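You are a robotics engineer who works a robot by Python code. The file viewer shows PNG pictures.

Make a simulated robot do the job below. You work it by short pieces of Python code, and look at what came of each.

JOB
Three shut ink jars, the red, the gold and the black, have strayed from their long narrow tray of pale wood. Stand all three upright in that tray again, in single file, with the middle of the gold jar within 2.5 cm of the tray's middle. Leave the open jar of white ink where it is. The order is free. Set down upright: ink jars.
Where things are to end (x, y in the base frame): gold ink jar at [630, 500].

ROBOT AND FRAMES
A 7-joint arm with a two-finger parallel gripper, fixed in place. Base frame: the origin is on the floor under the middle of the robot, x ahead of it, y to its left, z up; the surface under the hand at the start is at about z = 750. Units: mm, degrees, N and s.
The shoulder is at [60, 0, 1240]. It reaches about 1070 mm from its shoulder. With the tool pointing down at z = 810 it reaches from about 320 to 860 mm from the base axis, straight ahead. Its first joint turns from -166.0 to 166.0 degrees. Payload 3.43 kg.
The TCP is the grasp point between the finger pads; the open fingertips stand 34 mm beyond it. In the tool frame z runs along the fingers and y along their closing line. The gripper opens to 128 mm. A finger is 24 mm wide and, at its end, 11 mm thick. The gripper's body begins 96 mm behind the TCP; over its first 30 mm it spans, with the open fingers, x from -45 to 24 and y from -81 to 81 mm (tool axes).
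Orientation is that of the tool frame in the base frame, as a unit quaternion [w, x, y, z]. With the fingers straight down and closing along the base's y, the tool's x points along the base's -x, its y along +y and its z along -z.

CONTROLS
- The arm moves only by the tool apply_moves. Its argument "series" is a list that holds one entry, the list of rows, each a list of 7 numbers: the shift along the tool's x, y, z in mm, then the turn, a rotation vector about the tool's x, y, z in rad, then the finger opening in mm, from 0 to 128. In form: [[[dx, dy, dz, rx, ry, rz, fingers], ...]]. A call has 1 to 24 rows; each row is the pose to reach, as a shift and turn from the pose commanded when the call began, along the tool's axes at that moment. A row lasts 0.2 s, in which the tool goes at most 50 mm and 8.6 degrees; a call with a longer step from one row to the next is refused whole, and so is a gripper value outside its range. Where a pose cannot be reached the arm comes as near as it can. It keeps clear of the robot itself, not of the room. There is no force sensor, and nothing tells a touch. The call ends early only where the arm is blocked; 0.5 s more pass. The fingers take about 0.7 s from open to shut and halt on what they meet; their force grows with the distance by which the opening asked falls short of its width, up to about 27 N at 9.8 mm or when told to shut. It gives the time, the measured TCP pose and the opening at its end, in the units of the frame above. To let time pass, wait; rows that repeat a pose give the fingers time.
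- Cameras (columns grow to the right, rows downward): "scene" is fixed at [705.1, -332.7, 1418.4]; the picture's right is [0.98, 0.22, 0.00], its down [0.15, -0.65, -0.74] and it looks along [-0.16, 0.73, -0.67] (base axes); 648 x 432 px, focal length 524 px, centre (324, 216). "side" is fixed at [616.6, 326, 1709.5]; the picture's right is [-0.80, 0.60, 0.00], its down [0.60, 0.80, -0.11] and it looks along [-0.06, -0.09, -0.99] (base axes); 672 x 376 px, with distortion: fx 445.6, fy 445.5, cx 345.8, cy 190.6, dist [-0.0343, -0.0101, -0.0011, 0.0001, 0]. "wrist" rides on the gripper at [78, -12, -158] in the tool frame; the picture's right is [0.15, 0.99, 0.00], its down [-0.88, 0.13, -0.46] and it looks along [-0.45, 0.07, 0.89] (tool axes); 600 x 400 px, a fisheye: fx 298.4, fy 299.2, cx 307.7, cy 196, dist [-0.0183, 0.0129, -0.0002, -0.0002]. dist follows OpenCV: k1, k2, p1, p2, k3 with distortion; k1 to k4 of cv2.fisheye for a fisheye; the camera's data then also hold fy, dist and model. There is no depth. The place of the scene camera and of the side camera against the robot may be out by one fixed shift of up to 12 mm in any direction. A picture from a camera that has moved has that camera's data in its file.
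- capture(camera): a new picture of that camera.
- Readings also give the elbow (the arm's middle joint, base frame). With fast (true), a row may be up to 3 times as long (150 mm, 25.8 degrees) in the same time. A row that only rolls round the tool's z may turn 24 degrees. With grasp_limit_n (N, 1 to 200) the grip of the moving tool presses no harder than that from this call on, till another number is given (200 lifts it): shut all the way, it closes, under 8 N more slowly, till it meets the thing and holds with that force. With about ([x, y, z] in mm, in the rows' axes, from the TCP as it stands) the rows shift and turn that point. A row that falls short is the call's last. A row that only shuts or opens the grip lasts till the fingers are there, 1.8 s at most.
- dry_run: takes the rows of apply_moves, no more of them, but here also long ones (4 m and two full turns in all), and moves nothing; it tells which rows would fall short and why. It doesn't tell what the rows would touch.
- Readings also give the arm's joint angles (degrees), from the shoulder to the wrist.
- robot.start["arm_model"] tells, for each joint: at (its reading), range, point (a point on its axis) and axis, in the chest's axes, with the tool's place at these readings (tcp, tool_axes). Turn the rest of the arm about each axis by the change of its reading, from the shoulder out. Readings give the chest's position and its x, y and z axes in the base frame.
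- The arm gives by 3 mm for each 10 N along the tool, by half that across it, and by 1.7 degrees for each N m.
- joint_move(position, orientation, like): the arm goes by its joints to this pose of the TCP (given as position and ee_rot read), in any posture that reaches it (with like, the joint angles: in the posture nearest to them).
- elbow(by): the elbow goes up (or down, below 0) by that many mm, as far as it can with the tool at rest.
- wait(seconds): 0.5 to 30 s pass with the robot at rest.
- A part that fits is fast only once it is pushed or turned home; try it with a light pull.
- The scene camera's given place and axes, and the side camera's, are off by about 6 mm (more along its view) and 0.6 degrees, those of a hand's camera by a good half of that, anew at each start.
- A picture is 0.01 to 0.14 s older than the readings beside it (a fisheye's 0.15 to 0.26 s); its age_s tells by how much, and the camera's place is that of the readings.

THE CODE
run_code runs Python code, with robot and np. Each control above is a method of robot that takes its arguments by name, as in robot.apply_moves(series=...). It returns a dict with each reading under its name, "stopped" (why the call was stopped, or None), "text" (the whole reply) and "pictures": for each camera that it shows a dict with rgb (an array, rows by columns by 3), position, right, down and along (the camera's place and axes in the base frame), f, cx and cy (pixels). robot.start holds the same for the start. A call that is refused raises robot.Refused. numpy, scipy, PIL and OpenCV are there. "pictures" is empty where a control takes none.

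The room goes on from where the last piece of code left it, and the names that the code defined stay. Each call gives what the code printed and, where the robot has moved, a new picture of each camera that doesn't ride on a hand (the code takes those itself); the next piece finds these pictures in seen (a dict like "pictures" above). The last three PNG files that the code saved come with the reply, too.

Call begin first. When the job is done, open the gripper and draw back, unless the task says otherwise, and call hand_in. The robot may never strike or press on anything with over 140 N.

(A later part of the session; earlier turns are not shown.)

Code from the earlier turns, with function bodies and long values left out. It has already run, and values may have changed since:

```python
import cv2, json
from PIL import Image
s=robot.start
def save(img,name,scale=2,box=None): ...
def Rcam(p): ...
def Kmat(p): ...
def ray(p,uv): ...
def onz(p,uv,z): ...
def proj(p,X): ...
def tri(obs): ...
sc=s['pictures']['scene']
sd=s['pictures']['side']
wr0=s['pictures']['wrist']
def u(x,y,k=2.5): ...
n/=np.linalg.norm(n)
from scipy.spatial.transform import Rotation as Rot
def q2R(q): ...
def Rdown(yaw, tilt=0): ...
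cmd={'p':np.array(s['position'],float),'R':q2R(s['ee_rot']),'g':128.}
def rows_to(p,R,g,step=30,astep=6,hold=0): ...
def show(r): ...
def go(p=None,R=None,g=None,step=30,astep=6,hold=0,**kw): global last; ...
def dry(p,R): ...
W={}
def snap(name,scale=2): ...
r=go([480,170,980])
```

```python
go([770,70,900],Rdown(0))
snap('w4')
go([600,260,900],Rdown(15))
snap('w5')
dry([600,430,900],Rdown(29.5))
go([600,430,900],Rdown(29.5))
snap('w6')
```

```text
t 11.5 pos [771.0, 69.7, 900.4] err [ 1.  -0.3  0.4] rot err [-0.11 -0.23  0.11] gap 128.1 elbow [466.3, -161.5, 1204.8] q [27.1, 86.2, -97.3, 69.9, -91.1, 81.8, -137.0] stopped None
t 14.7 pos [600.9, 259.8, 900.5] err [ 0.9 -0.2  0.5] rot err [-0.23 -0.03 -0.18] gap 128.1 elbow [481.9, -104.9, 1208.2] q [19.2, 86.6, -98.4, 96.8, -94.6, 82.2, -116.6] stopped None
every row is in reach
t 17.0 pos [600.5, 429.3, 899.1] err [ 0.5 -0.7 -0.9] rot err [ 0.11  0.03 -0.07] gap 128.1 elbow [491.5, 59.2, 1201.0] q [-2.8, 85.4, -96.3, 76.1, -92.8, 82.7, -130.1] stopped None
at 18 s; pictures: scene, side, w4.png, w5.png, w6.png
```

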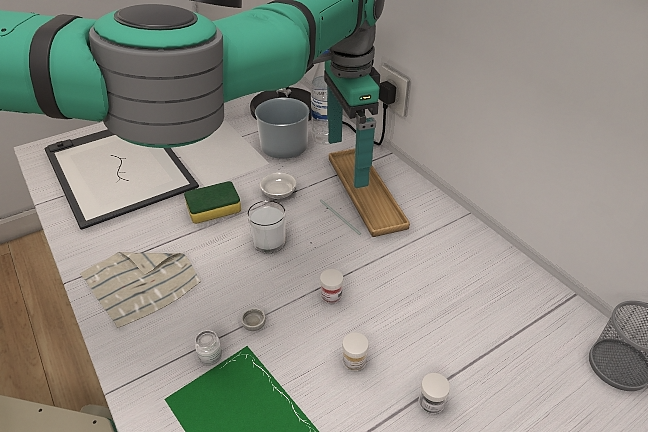

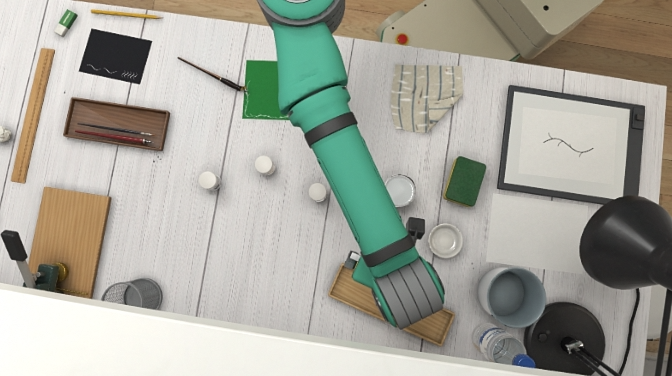

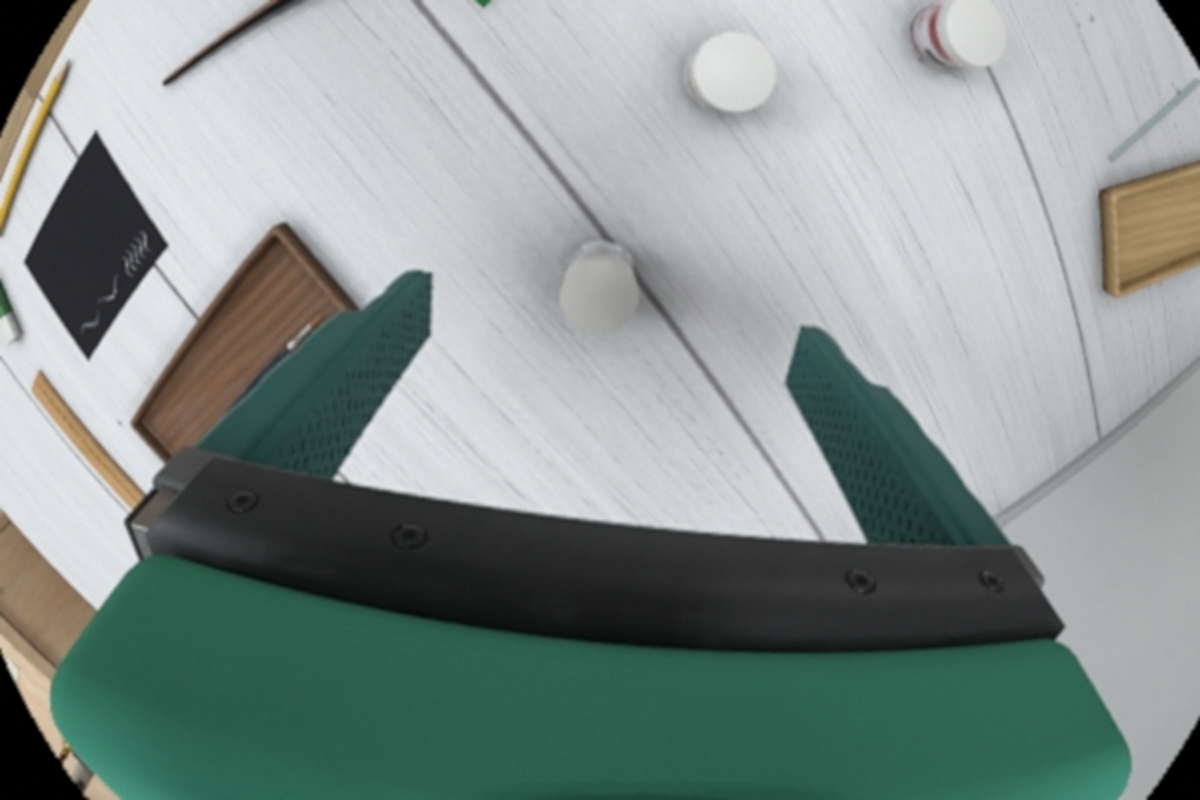

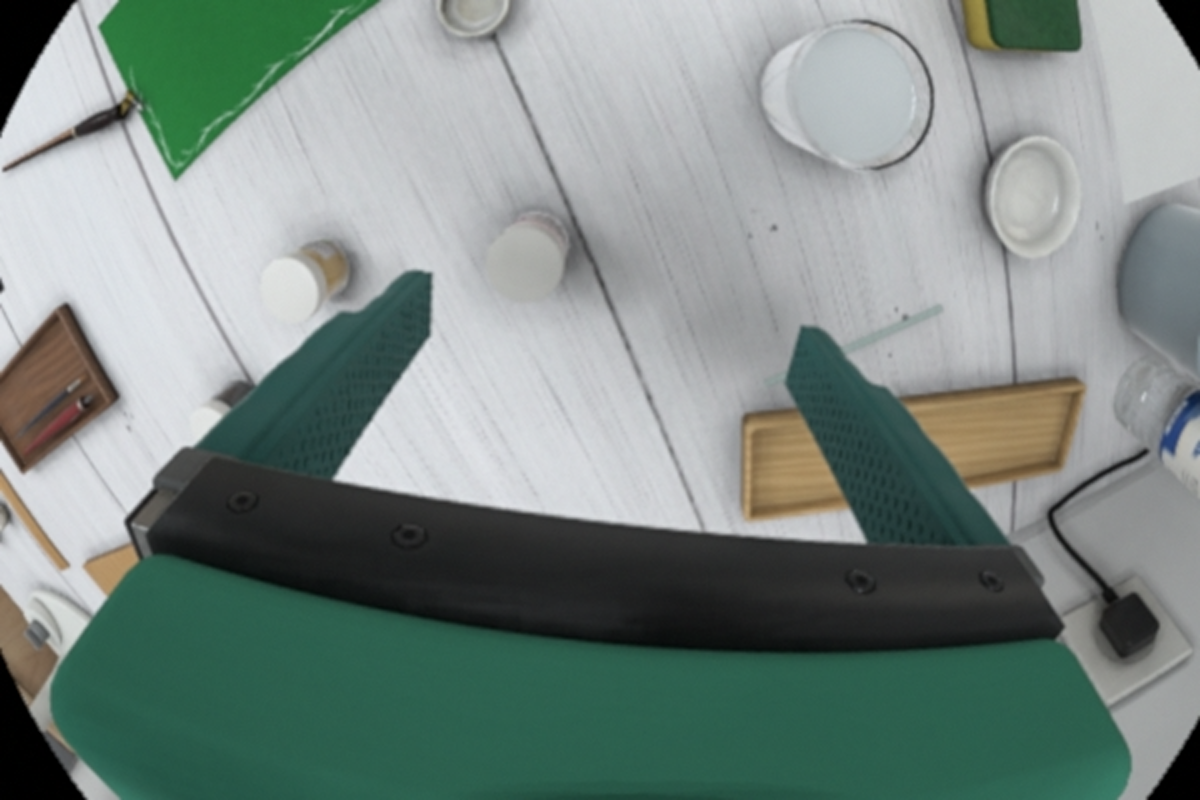

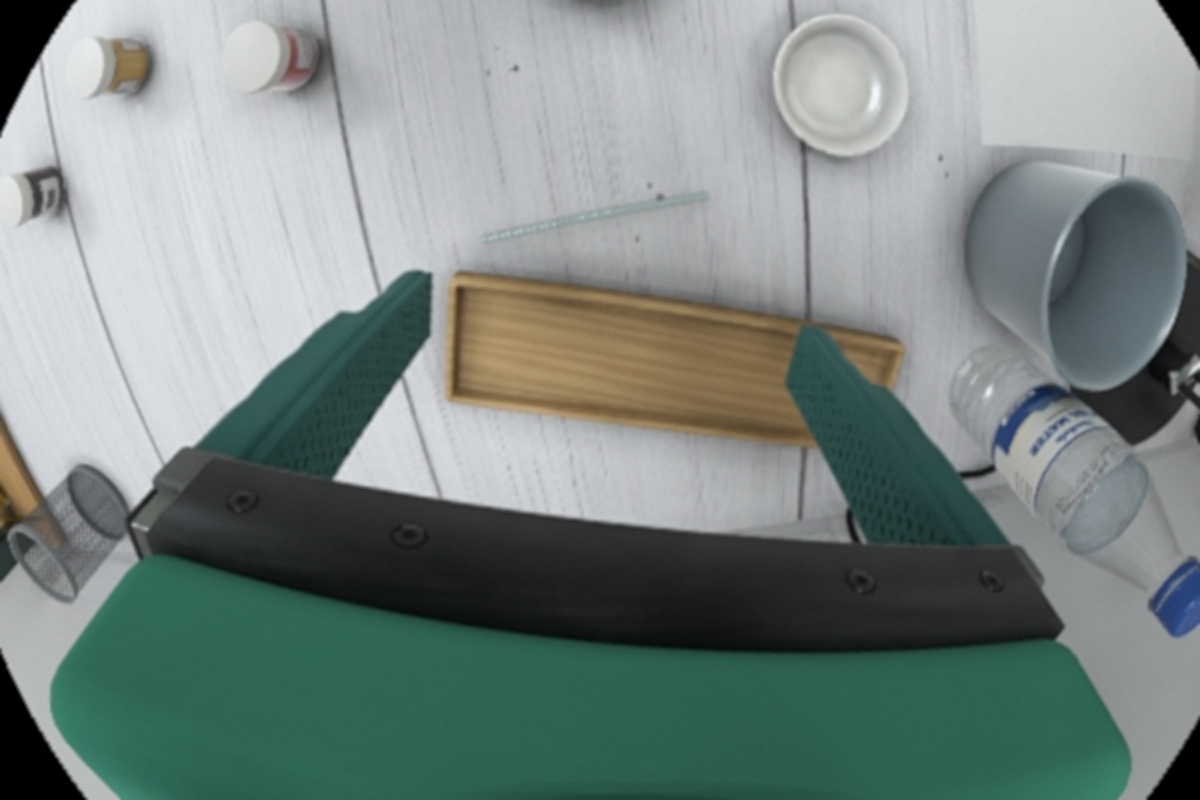

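```python
from scipy.optimize import least_squares
W['w0']=wr0
cams=dict(W); cams['sc']=sc; cams['sd']=sd
obs={
'red':{'sc':(829,692),'sd':(793,479),'w1':(657,437),'w2':(811,249),'w3':(894,224),'w4':(975,32),'w5':(526,263)},
'gold':{'sc':(889,856),'sd':(659,411),'w2':(558,325),'w3':(641,155),'w4':(734,72),'w5':(290,289)},
'black':{'sc':(1088,962),'sd':(519,451),'w4':(599,295)},
'tA':{'sc':(930,577),'sd':(858,659),'w2':(982,355),'w3':(954,415),'w4':(1104,191),'w5':(745,415),'w6':(454,274),'w1':(822,482)},
'tB':{'sc':(1024,560),'sd':(822,736),'w2':(993,451),'w4':(1116,297),'w5':(747,520),'w6':(447,400)},
'tC':{'sc':(902,371),'sd':(1104,863),'w1':(1073,451),'w3':(1127,519),'w5':(1063,471)},
'tD':{'sc':(823,383),'sd':(1137,785),'w1':(1073,388),'w3':(1162,451),'w5':(1085,381),'w6':(906,344)},
'g1':{'sc':(618,866),'sd':(811,303),'w1':(501,251)},
'g2':{'sc':(412,997),'sd':(817,158),'w1':(366,118),'w0':(167,380)},
'g3':{'sd':(617,151),'w1':(237,298),'w2':(212,95),'w5':(99,27)},
'g4':{'sd':(606,296),'w2':(356,240),'w4':(484,8),'w5':(176,180)},
'dot1':{'sc':(778,607),'sd':(930,547),'w2':(982,178),'w3':(1027,263),'w5':(773,228),'w6':(515,68),'w4':(1091,18)},
'dot2':{'w2':(1086,236),'w5':(905,316),'w6':(660,197),'w3':(1079,364)},
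'rod1':{'sc':(803,501),'sd':(1019,653),'w1':(947,375),'w2':(1112,221),'w3':(1102,364),'w5':(942,309),'w6':(708,196)},
'rod2':{'sc':(900,585),'sd':(880,642),'w2':(993,321),'w3':(977,391),'w4':(1110,159),'w6':(483,239)},
'pen':{'sd':(445,145),'w1':(171,414),'w2':(113,280),'w4':(164,83),'w5':(3,169)},
'k1':{'sd':(380,102),'w1':(130,427),'w2':(66,308),'w4':(96,130)},
'k2':{'sd':(349,210),'w2':(138,409),'w4':(168,245),'w3':(112,54)},
'lp':{'sc':(497,466),'sd':(1243,470),'w0':(668,299),'w1':(1026,65)},
}
def UV(c,xy): return u(*xy,k=2.5 if c in('sc','sd') else 2)
def adj(p,x):
    R=Rcam(p); q=dict(p); q['position']=np.array(p['position'])+R@x[:3]
    R2=R@Rot.from_rotvec(np.radians(x[3:6])).as_matrix()
    q['right'],q['down'],q['along']=R2.T; return q
def bundle():
    global CX,PT
    names=list(obs)
    X0=np.array([tri([(cams[c],UV(c,xy)) for c,xy in obs[k].items()])[0] for k in names])
    def res(v,verbose=False):
        cx={'w':v[:6],'sc':v[6:12],'sd':v[12:18]}; X=v[18:].reshape(-1,3)
        cc={c:adj(p,cx[c if c in cx else 'w']) for c,p in cams.items()}
        r=[]
        for k,x in zip(names,X):
            e=[(proj(cc[c],x)[0]-UV(c,xy)) for c,xy in obs[k].items()]
            r+=list(np.ravel(e)/0.6)
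            if verbose: print(k,x.round(1),dict(zip(obs[k],np.linalg.norm(e,axis=1).round(1).tolist())))
        r+=list(v[:3]/2.5)+list(v[3:6]/0.3)+list(v[6:9]/9)+list(v[9:12]/0.6)+list(v[12:15]/9)+list(v[15:18]/0.6)
        return np.array(r)
    o=least_squares(res,np.concatenate([np.zeros(18),X0.ravel()]),loss='soft_l1')
    res(o.x,True); print(o.x[:18].reshape(3,6).round(2))
    CX={'w':o.x[:6],'sc':o.x[6:12],'sd':o.x[12:18]}; PT=dict(zip(names,o.x[18:].reshape(-1,3)))
bundle()
def C(c): return adj(cams[c],CX[c if c in CX else 'w'])
def T(d): return tri([(C(c),UV(c,xy)) for c,xy in d.items()])
print('plug',T({'sc':(962,232),'w1':(1138,570),'w3':(1168,657),'w5':(1131,627)}))
print('bottle cap',T({'sc':(815,118),'sd':(1312,905)}))
ctr=np.mean([PT[k] for k in ['tA','tB','tC','tD']],0);print('tray centre',ctr)
d=(PT['tC']+PT['tD']-PT['tA']-PT['tB'])/2;print(np.linalg.norm(d),np.degrees(np.arctan2(d[1],d[0])),np.linalg.norm(PT['tA']-PT['tB']),np.linalg.norm(PT['tC']-PT['tD']))
```

```text
red [614.9 219.5 791.7] {'sc': 1.0, 'sd': 0.7, 'w1': 0.2, 'w2': 1.9, 'w3': 0.4, 'w4': 0.5, 'w5': 0.9}
gold [671.4 105.9 794.2] {'sc': 0.3, 'sd': 0.2, 'w2': 0.9, 'w3': 0.2, 'w4': 0.3, 'w5': 0.8}
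black [784.1  64.2 792. ] {'sc': 0.0, 'sd': 0.7, 'w4': 0.2}
tA [660.8 368.8 755.9] {'sc': 4.0, 'sd': 1.1, 'w2': 1.2, 'w3': 0.7, 'w4': 0.4, 'w5': 0.9, 'w6': 2.0, 'w1': 1.2}
tB [723.8 403.8 765.5] {'sc': 1.0, 'sd': 0.3, 'w2': 0.3, 'w4': 0.4, 'w5': 0.9, 'w6': 1.0}
tC [596.9 629.3 763.9] {'sc': 0.7, 'sd': 0.5, 'w1': 1.7, 'w3': 0.4, 'w5': 0.9}
tD [533.8 594.1 761. ] {'sc': 1.5, 'sd': 0.9, 'w1': 0.3, 'w3': 0.3, 'w5': 1.4, 'w6': 0.4}
g1 [511.8  97.  750.1] {'sc': 0.2, 'sd': 0.6, 'w1': 0.3}
g2 [428.3  -6.9 749.8] {'sc': 0.2, 'sd': 0.1, 'w1': 0.6, 'w0': 0.7}
g3 [ 568.6 -118.5  751.9] {'sd': 0.2, 'w1': 0.7, 'w2': 0.3, 'w5': 0.3}
g4 [652.1 -15.2 752.5] {'sd': 0.1, 'w2': 0.7, 'w4': 0.9, 'w5': 0.5}
dot1 [555.5 330.7 750.1] {'sc': 0.2, 'sd': 0.4, 'w2': 0.7, 'w3': 0.4, 'w5': 0.5, 'w6': 0.2, 'w4': 0.1}
dot2 [564.6 430.3 751.1] {'w2': 1.4, 'w5': 1.2, 'w6': 0.3, 'w3': 0.6}
rod1 [548.3 448.8 753.6] {'sc': 0.3, 'sd': 0.0, 'w1': 0.6, 'w2': 1.0, 'w3': 0.3, 'w5': 0.7, 'w6': 0.3}
rod2 [638.3 369.9 752.7] {'sc': 0.3, 'sd': 0.4, 'w2': 0.9, 'w3': 0.3, 'w4': 0.2, 'w6': 0.0}
pen [ 688.7 -215.4  755.3] {'sd': 0.6, 'w1': 0.4, 'w2': 0.8, 'w4': 0.4, 'w5': 0.5}
k1 [ 714.7 -282.7  754.7] {'sd': 0.5, 'w1': 0.3, 'w2': 0.2, 'w4': 0.2}
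k2 [ 792.5 -216.9  753.6] {'sd': 0.1, 'w2': 0.8, 'w4': 0.5, 'w3': 0.3}
lp [296.5 440.9 753.8] {'sc': 0.5, 'sd': 0.6, 'w0': 0.2, 'w1': 0.9}
[[ 0.45  3.83  0.86 -0.28  0.03 -0.17]
 [14.4   4.14  7.47  0.53  0.59  0.51]
 [-4.47  0.62 -2.12 -0.57  0.04 -0.36]]
plug (array([640. , 662.1, 886.5]), [3.0, 1.4, 3.6, 1.8])
bottle cap (array([510.5, 666.2, 969.4]), [1.3, 1.3])
tray centre [628.8270343  498.98790438 761.56688059]
258.68482015223316 119.39646735964273 72.72518221979557 72.32301776903638
at 18 s; pictures: none, as the robot has not moved
```

```python
TD=d/np.linalg.norm(d); TD[2]=0; TN=np.array([TD[1],-TD[0],0])
for a in [(980,382),(1176,535),(1437,737)]:
    X=onz(C('sc'),u(*a),750);print('back edge',X.round(),X@n)
print('box',onz(C('sd'),(562,122),1150)-np.array(s['position']),onz(C('sd'),(572,139),1150)-np.array(s['position']))
go([615,219.5,900],Rdown(29.5),g=70)
go([615,219.5,845],step=20)
p=snap('w7'); cams['w7']=p
def closeup(name,pts,scale=5,box=(220,90,400,260)):
    img=cv2.resize(cams[name]['rgb'][box[1]:box[3],box[0]:box[2]],None,fx=scale,fy=scale,interpolation=cv2.INTER_CUBIC)
    for X in pts:
        for q in proj(C(name),X):
            cv2.circle(img,(int(round((q[0]-box[0]+.5)*scale-.5)),int(round((q[1]-box[1]+.5)*scale-.5))),1,(255,0,0),-1)
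    Image.fromarray(img).save(name+'c.png')
def circ(c,r,k=36):
    a=np.linspace(0,2*np.pi,k,endpoint=False); return np.array(c)+r*np.stack([np.cos(a),np.sin(a),0*a],1)
closeup('w7',[circ(PT['red'],18),circ([*PT['red'][:2],750],18)])
```

```text
back edge [666. 646. 750.] 927.2916789484324
back edge [836. 471. 750.] 929.5286220936713
back edge [1003.  302.  750.] 932.9400426935022
box [ 66.09435205 -19.45067105 151.        ] [ 69.7247189    5.73045665 151.        ]
t 20.0 pos [614.9, 219.9, 901.7] err [-0.1  0.4  1.7] rot err [ 0.17 -0.19 -0.32] gap 69.8 elbow [469.3, -138.5, 1210.5] q [23.7, 86.9, -98.8, 97.4, -94.3, 81.4, -135.1] stopped None
t 21.5 pos [615.8, 217.7, 846.3] err [ 0.8 -1.8  1.3] rot err [ 0.17 -0.19 -0.18] gap 69.8 elbow [473.7, -134.5, 1176.3] q [23.2, 82.8, -102.1, 95.3, -98.4, 78.6, -135.7] stopped None
at 22 s; pictures: scene, side, w7.png, w7c.png
```

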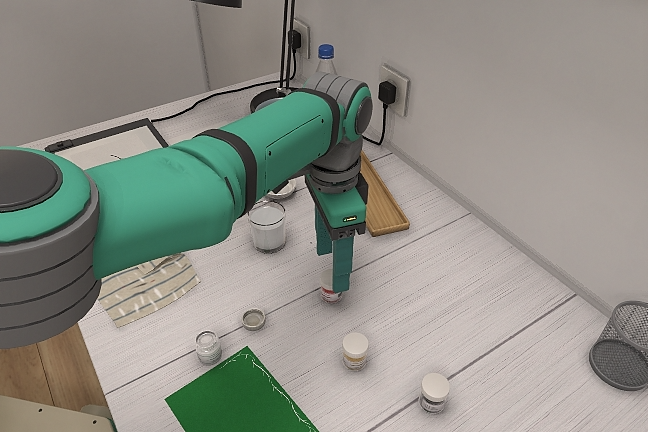

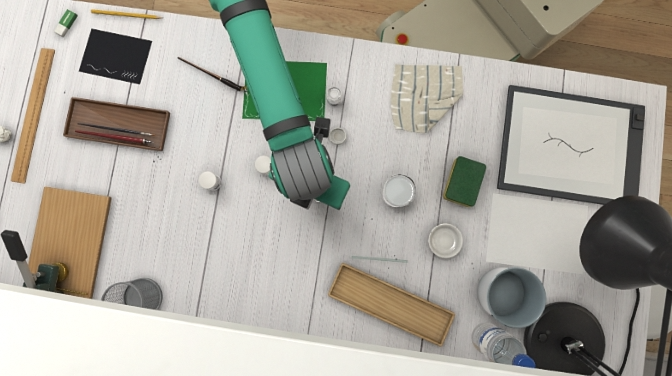

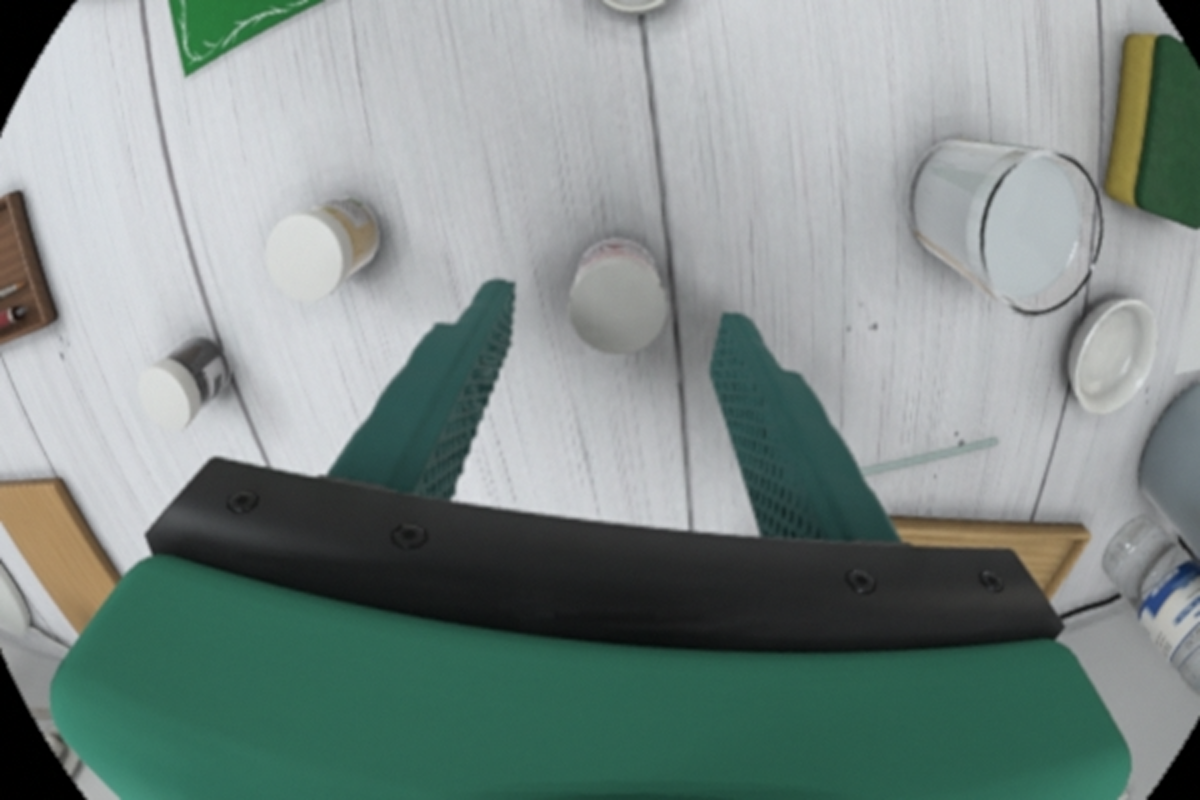

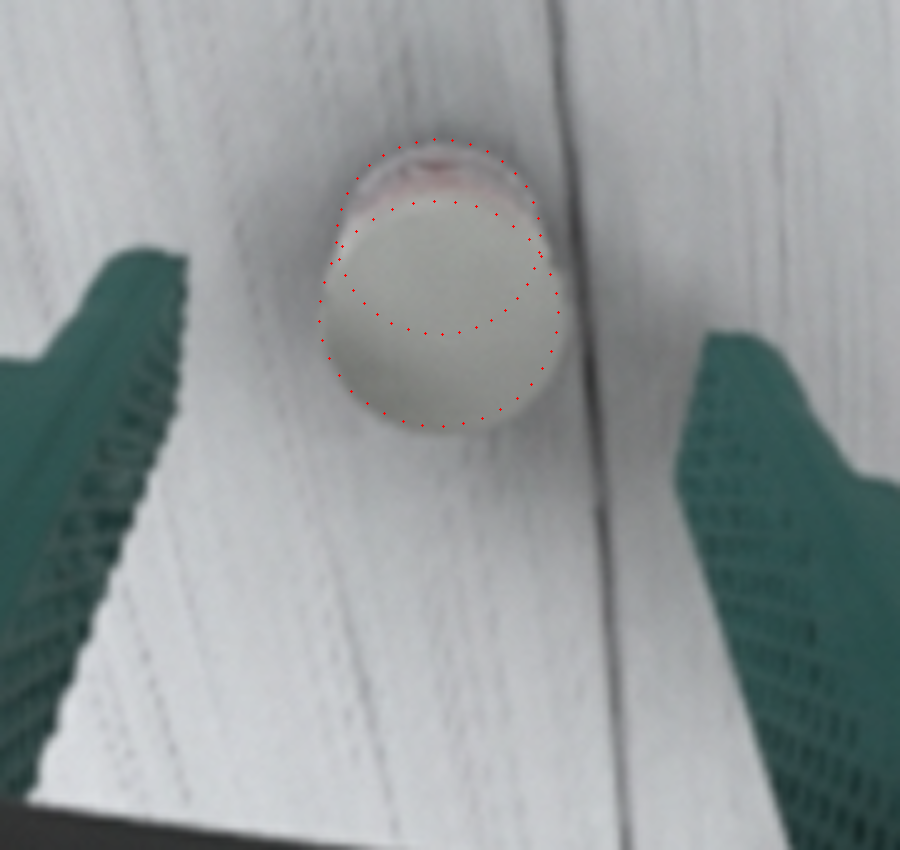

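```python
go([614.7,220.5,796],step=12,hold=1)
cams['w8']=snap('w8')
r=go(g=0,grasp_limit_n=15,hold=2)
cams['w9']=snap('w9')
r=robot.wait(seconds=0.5); show(r); grasp_red=r
```

```text
t 23.7 pos [617.4, 220.2, 795.8] err [ 2.7 -0.3 -0.2] rot err [ 0.17 -0.19 -0.32] gap 69.8 elbow [468.4, -124.6, 1149.6] q [22.1, 79.6, -105.1, 92.2, -101.4, 75.4, -136.4] stopped None
t 26.4 pos [617.2, 220.2, 795.4] err [ 2.5 -0.3 -0.6] rot err [ 0.17 -0.19 -0.32] gap 35.9 elbow [468.4, -124.6, 1149.6] q [22.1, 79.6, -105.1, 92.2, -101.4, 75.3, -136.3] stopped None
t 27.4 pos [617.2, 220.2, 795.4] err [ 2.5 -0.3 -0.6] rot err [ 0.17 -0.19 -0.32] gap 35.9 elbow [468.4, -124.6, 1149.6] q [22.1, 79.6, -105.1, 92.2, -101.4, 75.3, -136.3] stopped None
at 27 s; pictures: scene, side, w8.png, w9.png
```

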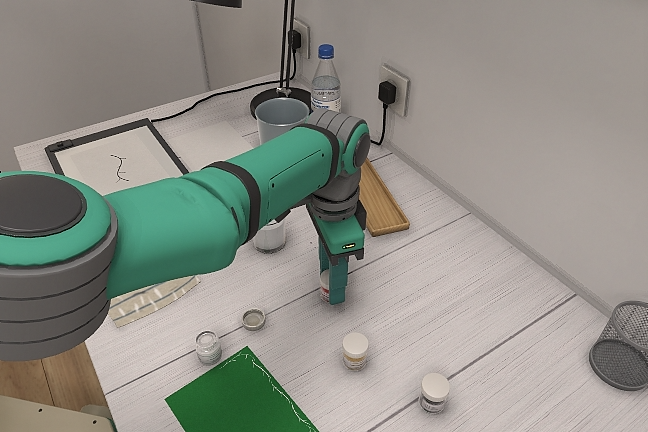

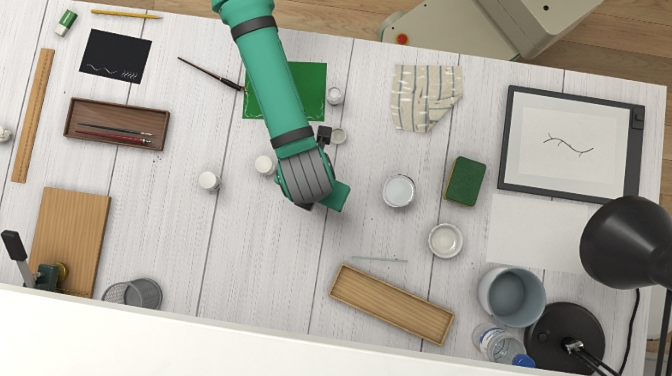

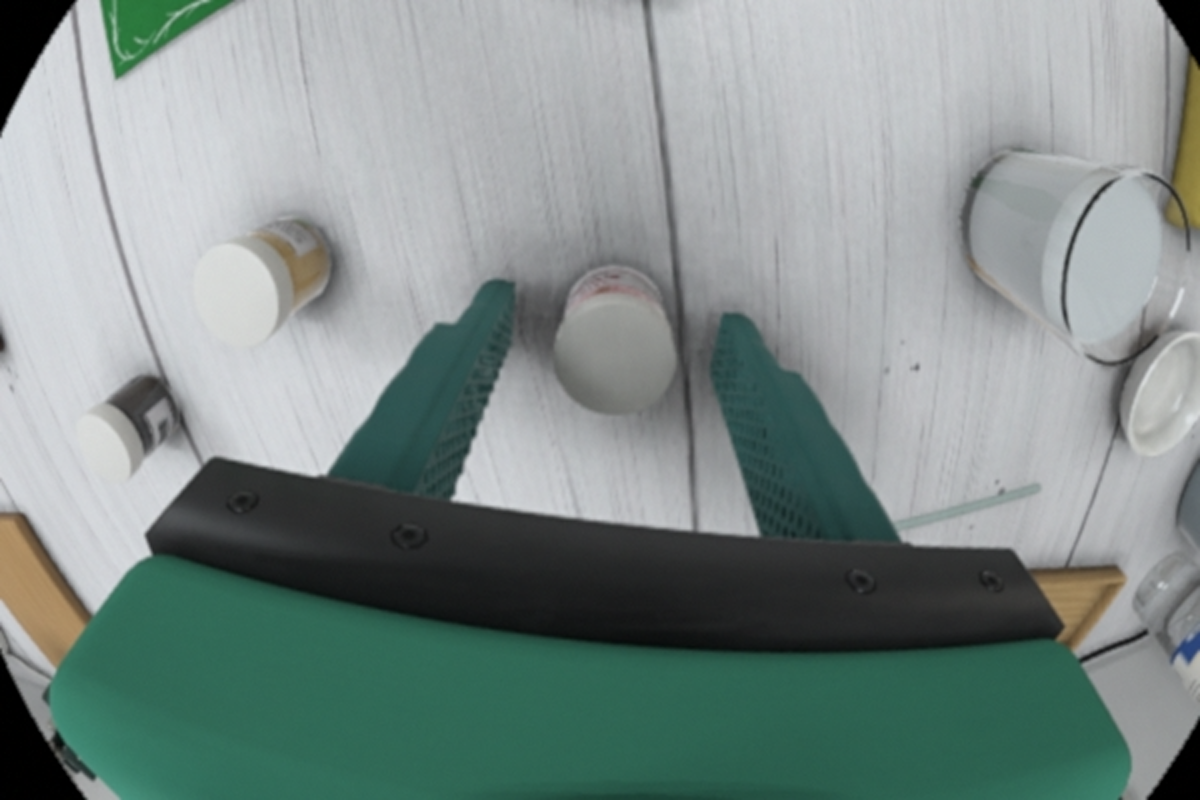

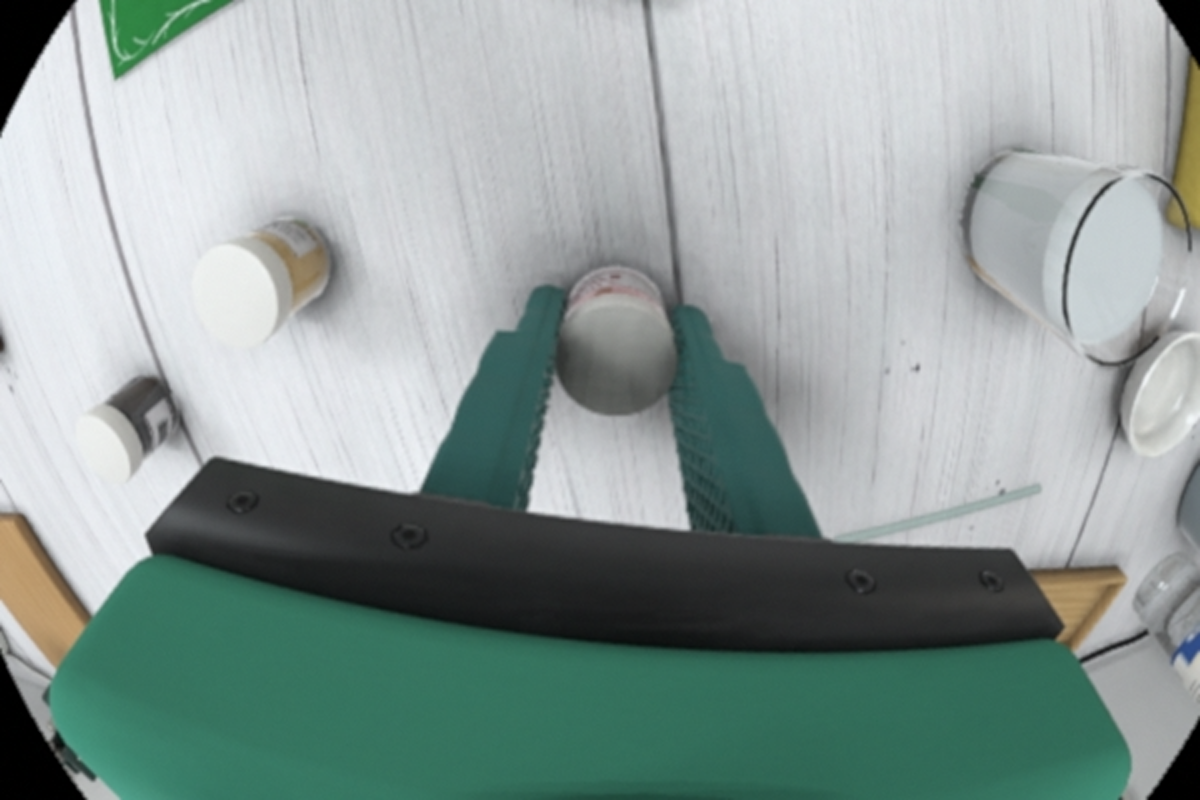

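```python
go([614.7,220.5,865],step=15)
cams['w10']=snap('w10')
tc=np.array([629.3,499.3,0.])
dry(tc+[0,0,865],Rdown(29.5))
go(tc+[0,0,865],step=25)
cams['w11']=snap('w11')
```

```text
t 29.1 pos [616.3, 219.8, 865.1] err [ 1.6 -0.7  0.1] rot err [ 0.17 -0.19 -0.32] gap 35.9 elbow [471.4, -135.7, 1187.9] q [23.3, 84.3, -100.9, 96.1, -97.1, 79.6, -135.3] stopped None
every row is in reach
t 32.9 pos [628.9, 498.2, 865.6] err [-0.4 -1.1  0.6] rot err [ 0.17 -0.19 -0.32] gap 35.9 elbow [465.6, 152.5, 1179.6] q [-15.3, 82.6, -96.0, 54.7, -92.7, 80.6, -138.7] stopped None
at 33 s; pictures: scene, side, w10.png, w11.png
```

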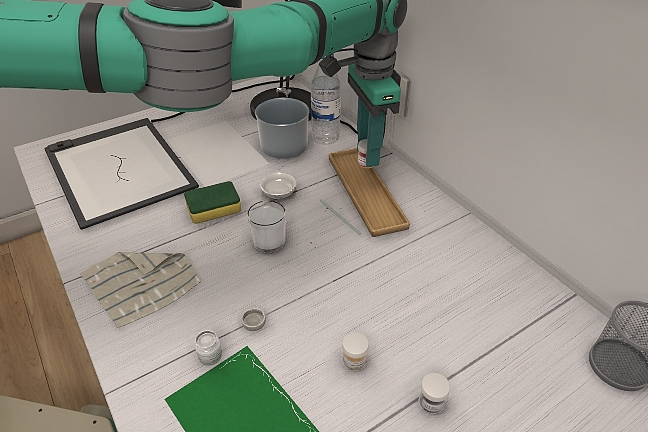

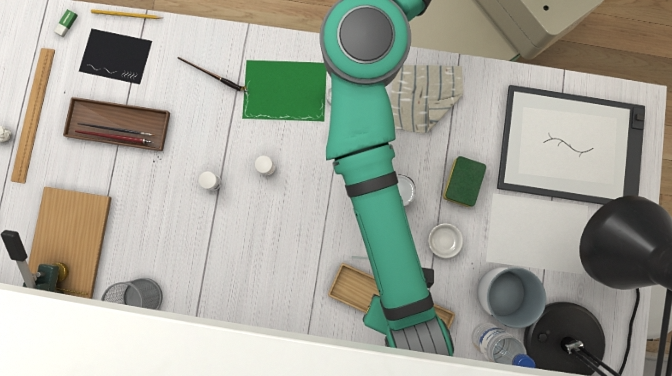

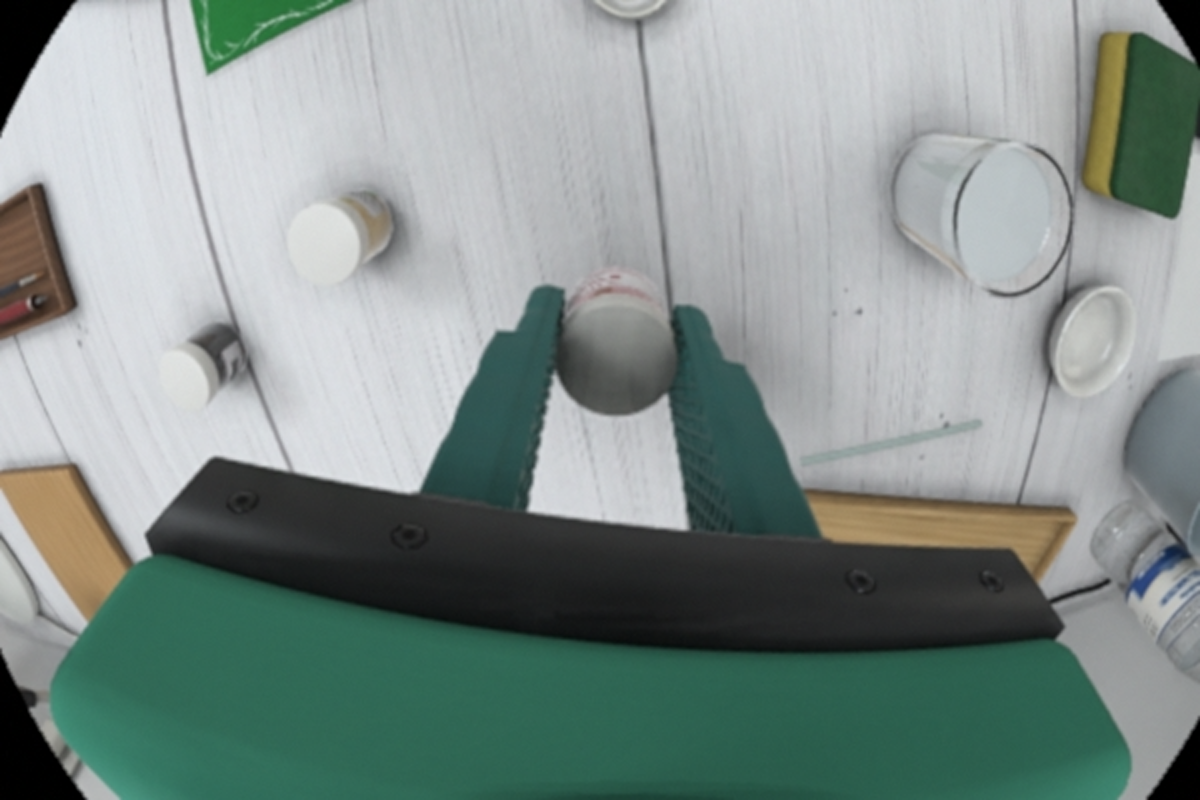

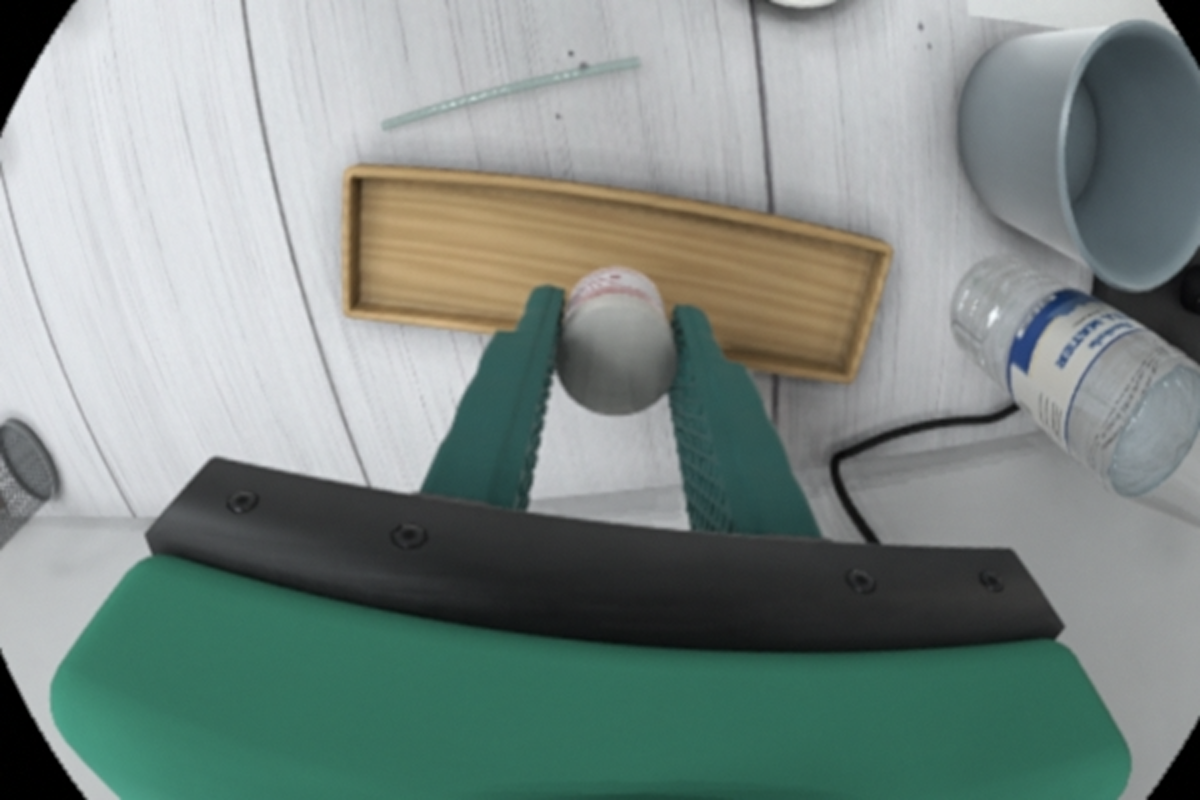

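```python
save(cams['w11']['rgb'],'a.png',10,(160,70,240,175))
save(cams['w11']['rgb'],'b.png',10,(380,100,460,205))
save(cams['w6']['rgb'],'c.png',10,(210,120,290,215))
print(T({'w6':(1177,598),'sc':(815,128)}))
print('bottle base',onz(C('w11'),u(990,305,2),765),onz(C('w6'),u(990,385,2),765))
```

```text
(array([512. , 673.5, 955.3]), [2.8, 2.8])
bottle base [513.76572154 660.58001922 765.        ] [510.65142087 663.0376208  765.        ]
at 33 s; pictures: a.png, b.png, c.png
```

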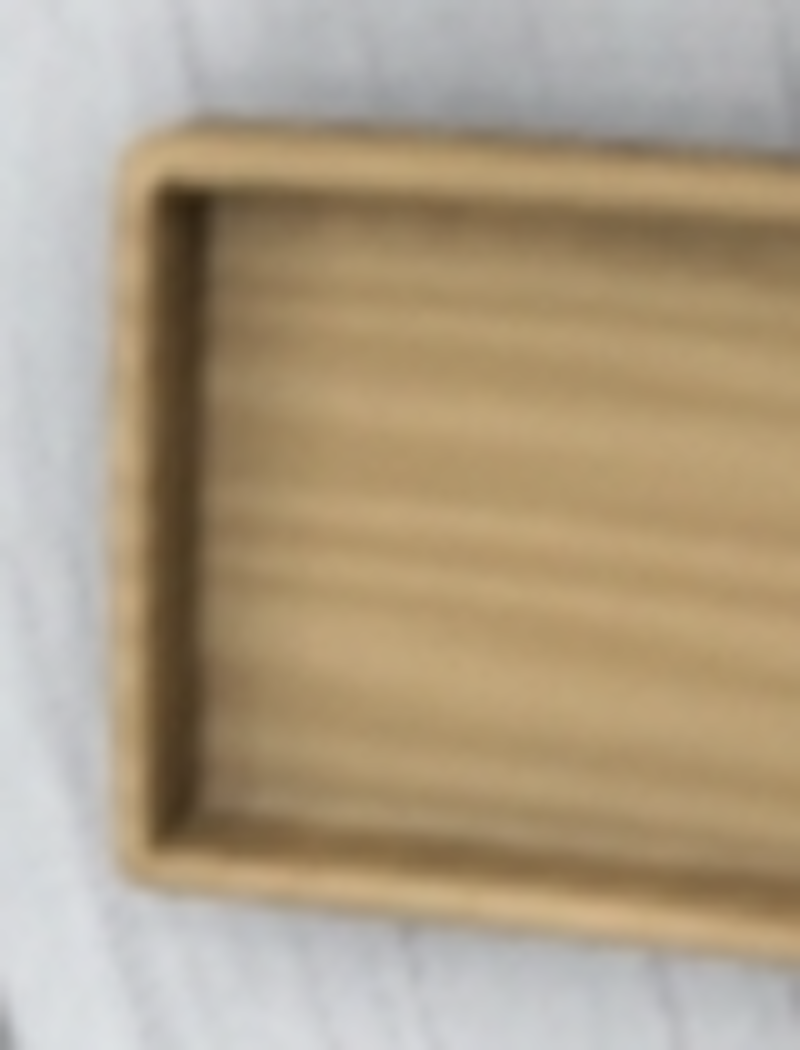

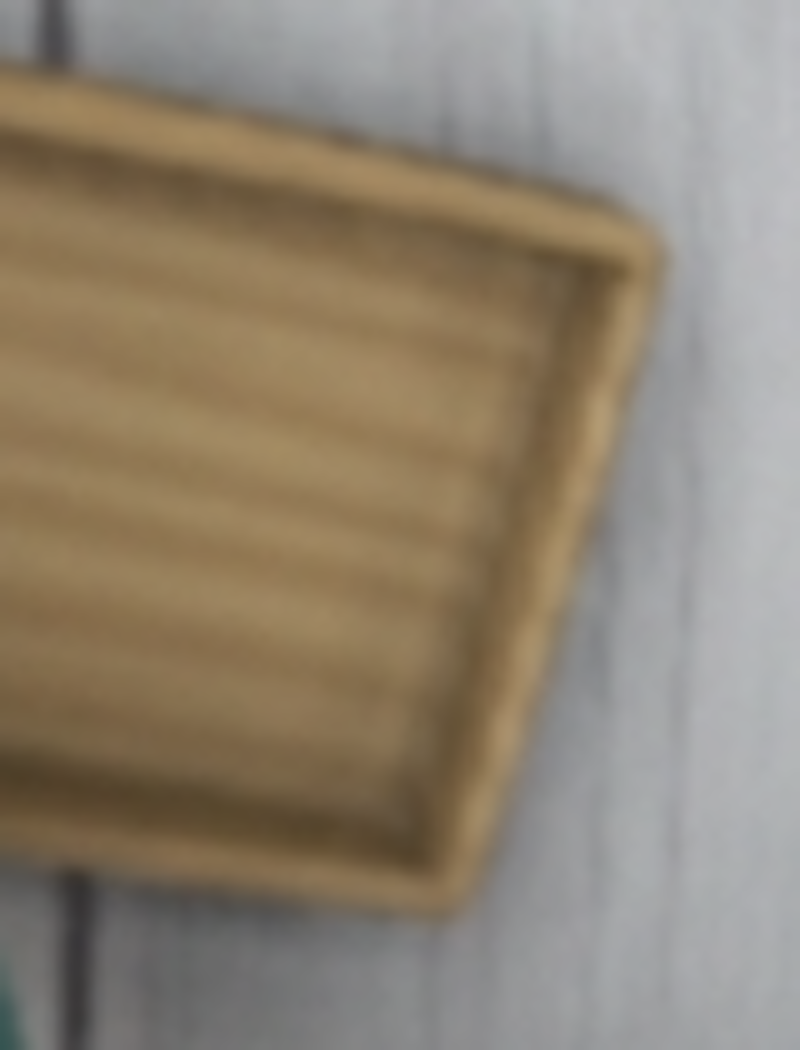

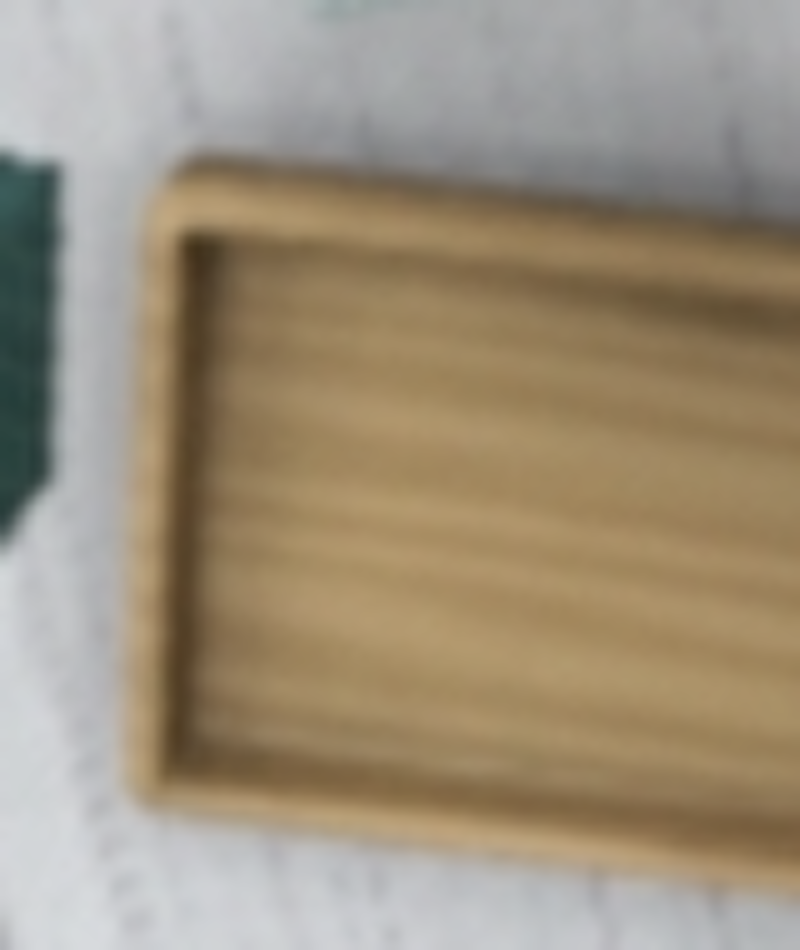

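```python
def crop_uv(x,y,box,k=10): return (box[0]+(x+.5)/k-.5, box[1]+(y+.5)/k-.5)
c11=C('w11')
for a,b,box in [((152,500),(207,500),(160,70)),((560,510),(497,500),(380,100))]:
    for zr in [764,766]:
        A=onz(c11,crop_uv(*a,box),zr); o,dd=ray(c11,crop_uv(*b,box)); t=((A-o)@TD)/(dd@TD); print(zr,(A-tc)@TD,(o+t*dd)[2])
far=tc+63*TD+1.5*TN
dry(far+[0,0,865],Rdown(29.5))
go(far+[0,0,865],step=15)
go(far+[0,0,825],step=10)
cams['w12']=snap('w12')
```

```text
764 -126.50353000547251 750.2089828790567
766 -125.60577377007499 752.3150687662828
764 126.08055315642486 749.7148599793022
766 125.03533402413022 751.8247468527617
every row is in reach
t 35.0 pos [600.8, 555.1, 864.1] err [ 1.1  0.2 -0.9] rot err [ 0.17 -0.19 -0.32] gap 35.9 elbow [440.7, 206.2, 1180.1] q [-23.0, 82.4, -95.5, 47.9, -92.1, 80.6, -137.9] stopped None
t 36.6 pos [600.6, 553.9, 825.1] err [ 0.9 -1.   0.1] rot err [ 0.17 -0.19 -0.32] gap 35.9 elbow [429.4, 215.2, 1153.7] q [-24.5, 79.6, -96.4, 44.4, -92.9, 78.0, -139.5] stopped None
at 37 s; pictures: scene, side, w12.png
```

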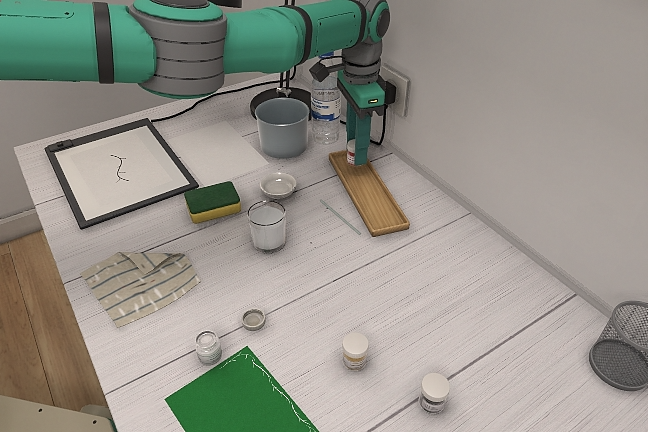

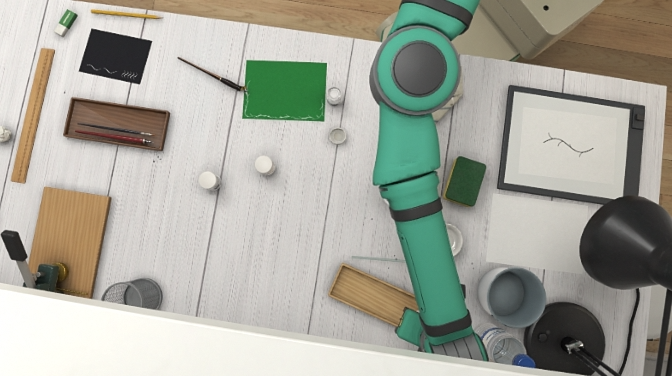

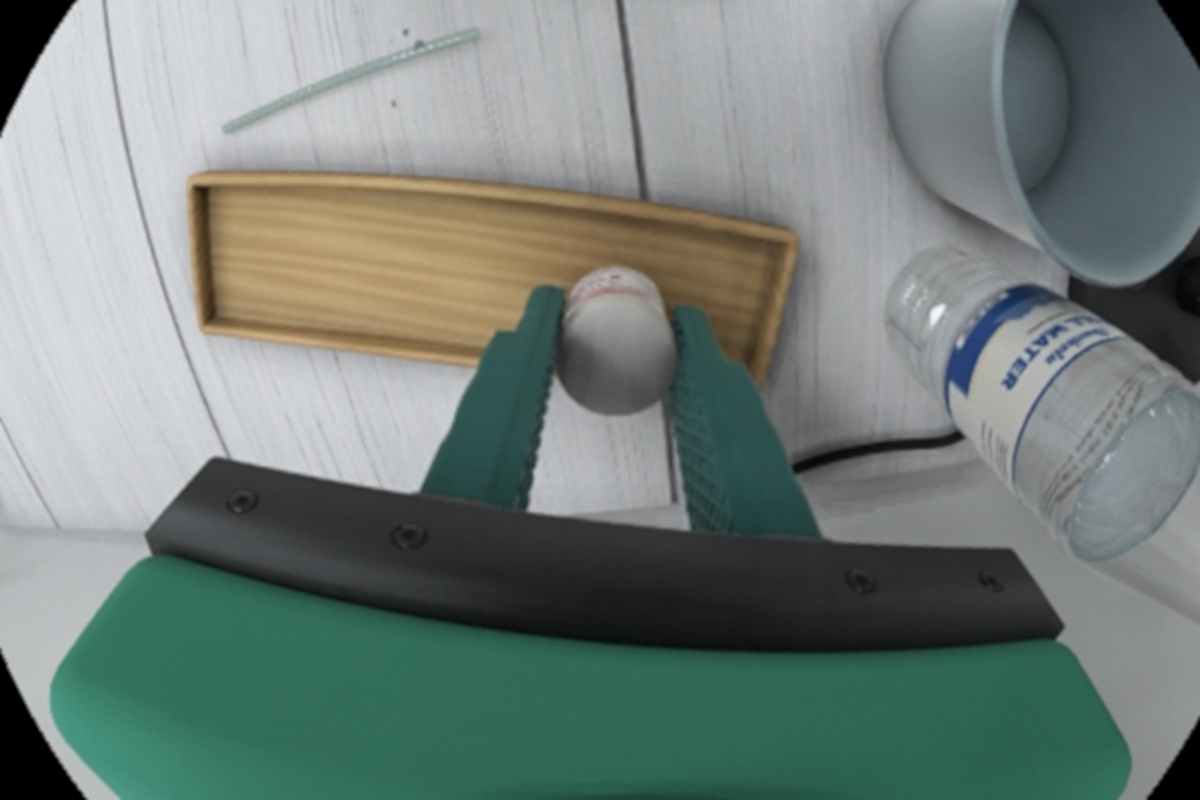

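```python
go(far+[0,0,804],step=7,hold=1)
for z in [802,800.5,799,797.5]:
    go(far+[0,0,z],hold=1)
cams['w13']=snap('w13')
```

```text
t 38.3 pos [599.3, 554.6, 805.0] err [-0.4 -0.3  1. ] rot err [ 0.17 -0.19 -0.32] gap 35.9 elbow [424.2, 218.4, 1147.2] q [-25.6, 78.1, -96.7, 42.0, -93.2, 76.6, -140.7] stopped None
t 38.8 pos [599.1, 555.1, 801.9] err [-0.6  0.2 -0.1] rot err [ 0.17 -0.19 -0.32] gap 35.9 elbow [426.5, 219.5, 1147.5] q [-25.7, 78.0, -96.7, 41.7, -93.2, 76.4, -140.8] stopped None
t 39.3 pos [598.9, 554.5, 800.4] err [-0.8 -0.4 -0.1] rot err [ 0.17 -0.19 -0.32] gap 35.9 elbow [424.4, 219.3, 1145.1] q [-25.8, 77.9, -96.7, 41.6, -93.2, 76.3, -140.9] stopped None
t 39.8 pos [598.9, 554.6, 800.3] err [-0.8 -0.3  1.3] rot err [ 0.17 -0.19 -0.32] gap 35.9 elbow [424.4, 219.3, 1145.1] q [-25.8, 77.9, -96.7, 41.5, -93.2, 76.3, -140.9] stopped None
t 40.3 pos [599.0, 554.5, 800.3] err [-0.7 -0.4  2.8] rot err [ 0.17 -0.19 -0.32] gap 35.9 elbow [425.0, 221.0, 1143.7] q [-25.7, 77.8, -96.7, 41.6, -93.2, 76.2, -140.9] stopped None
at 41 s; pictures: scene, side, w13.png
```

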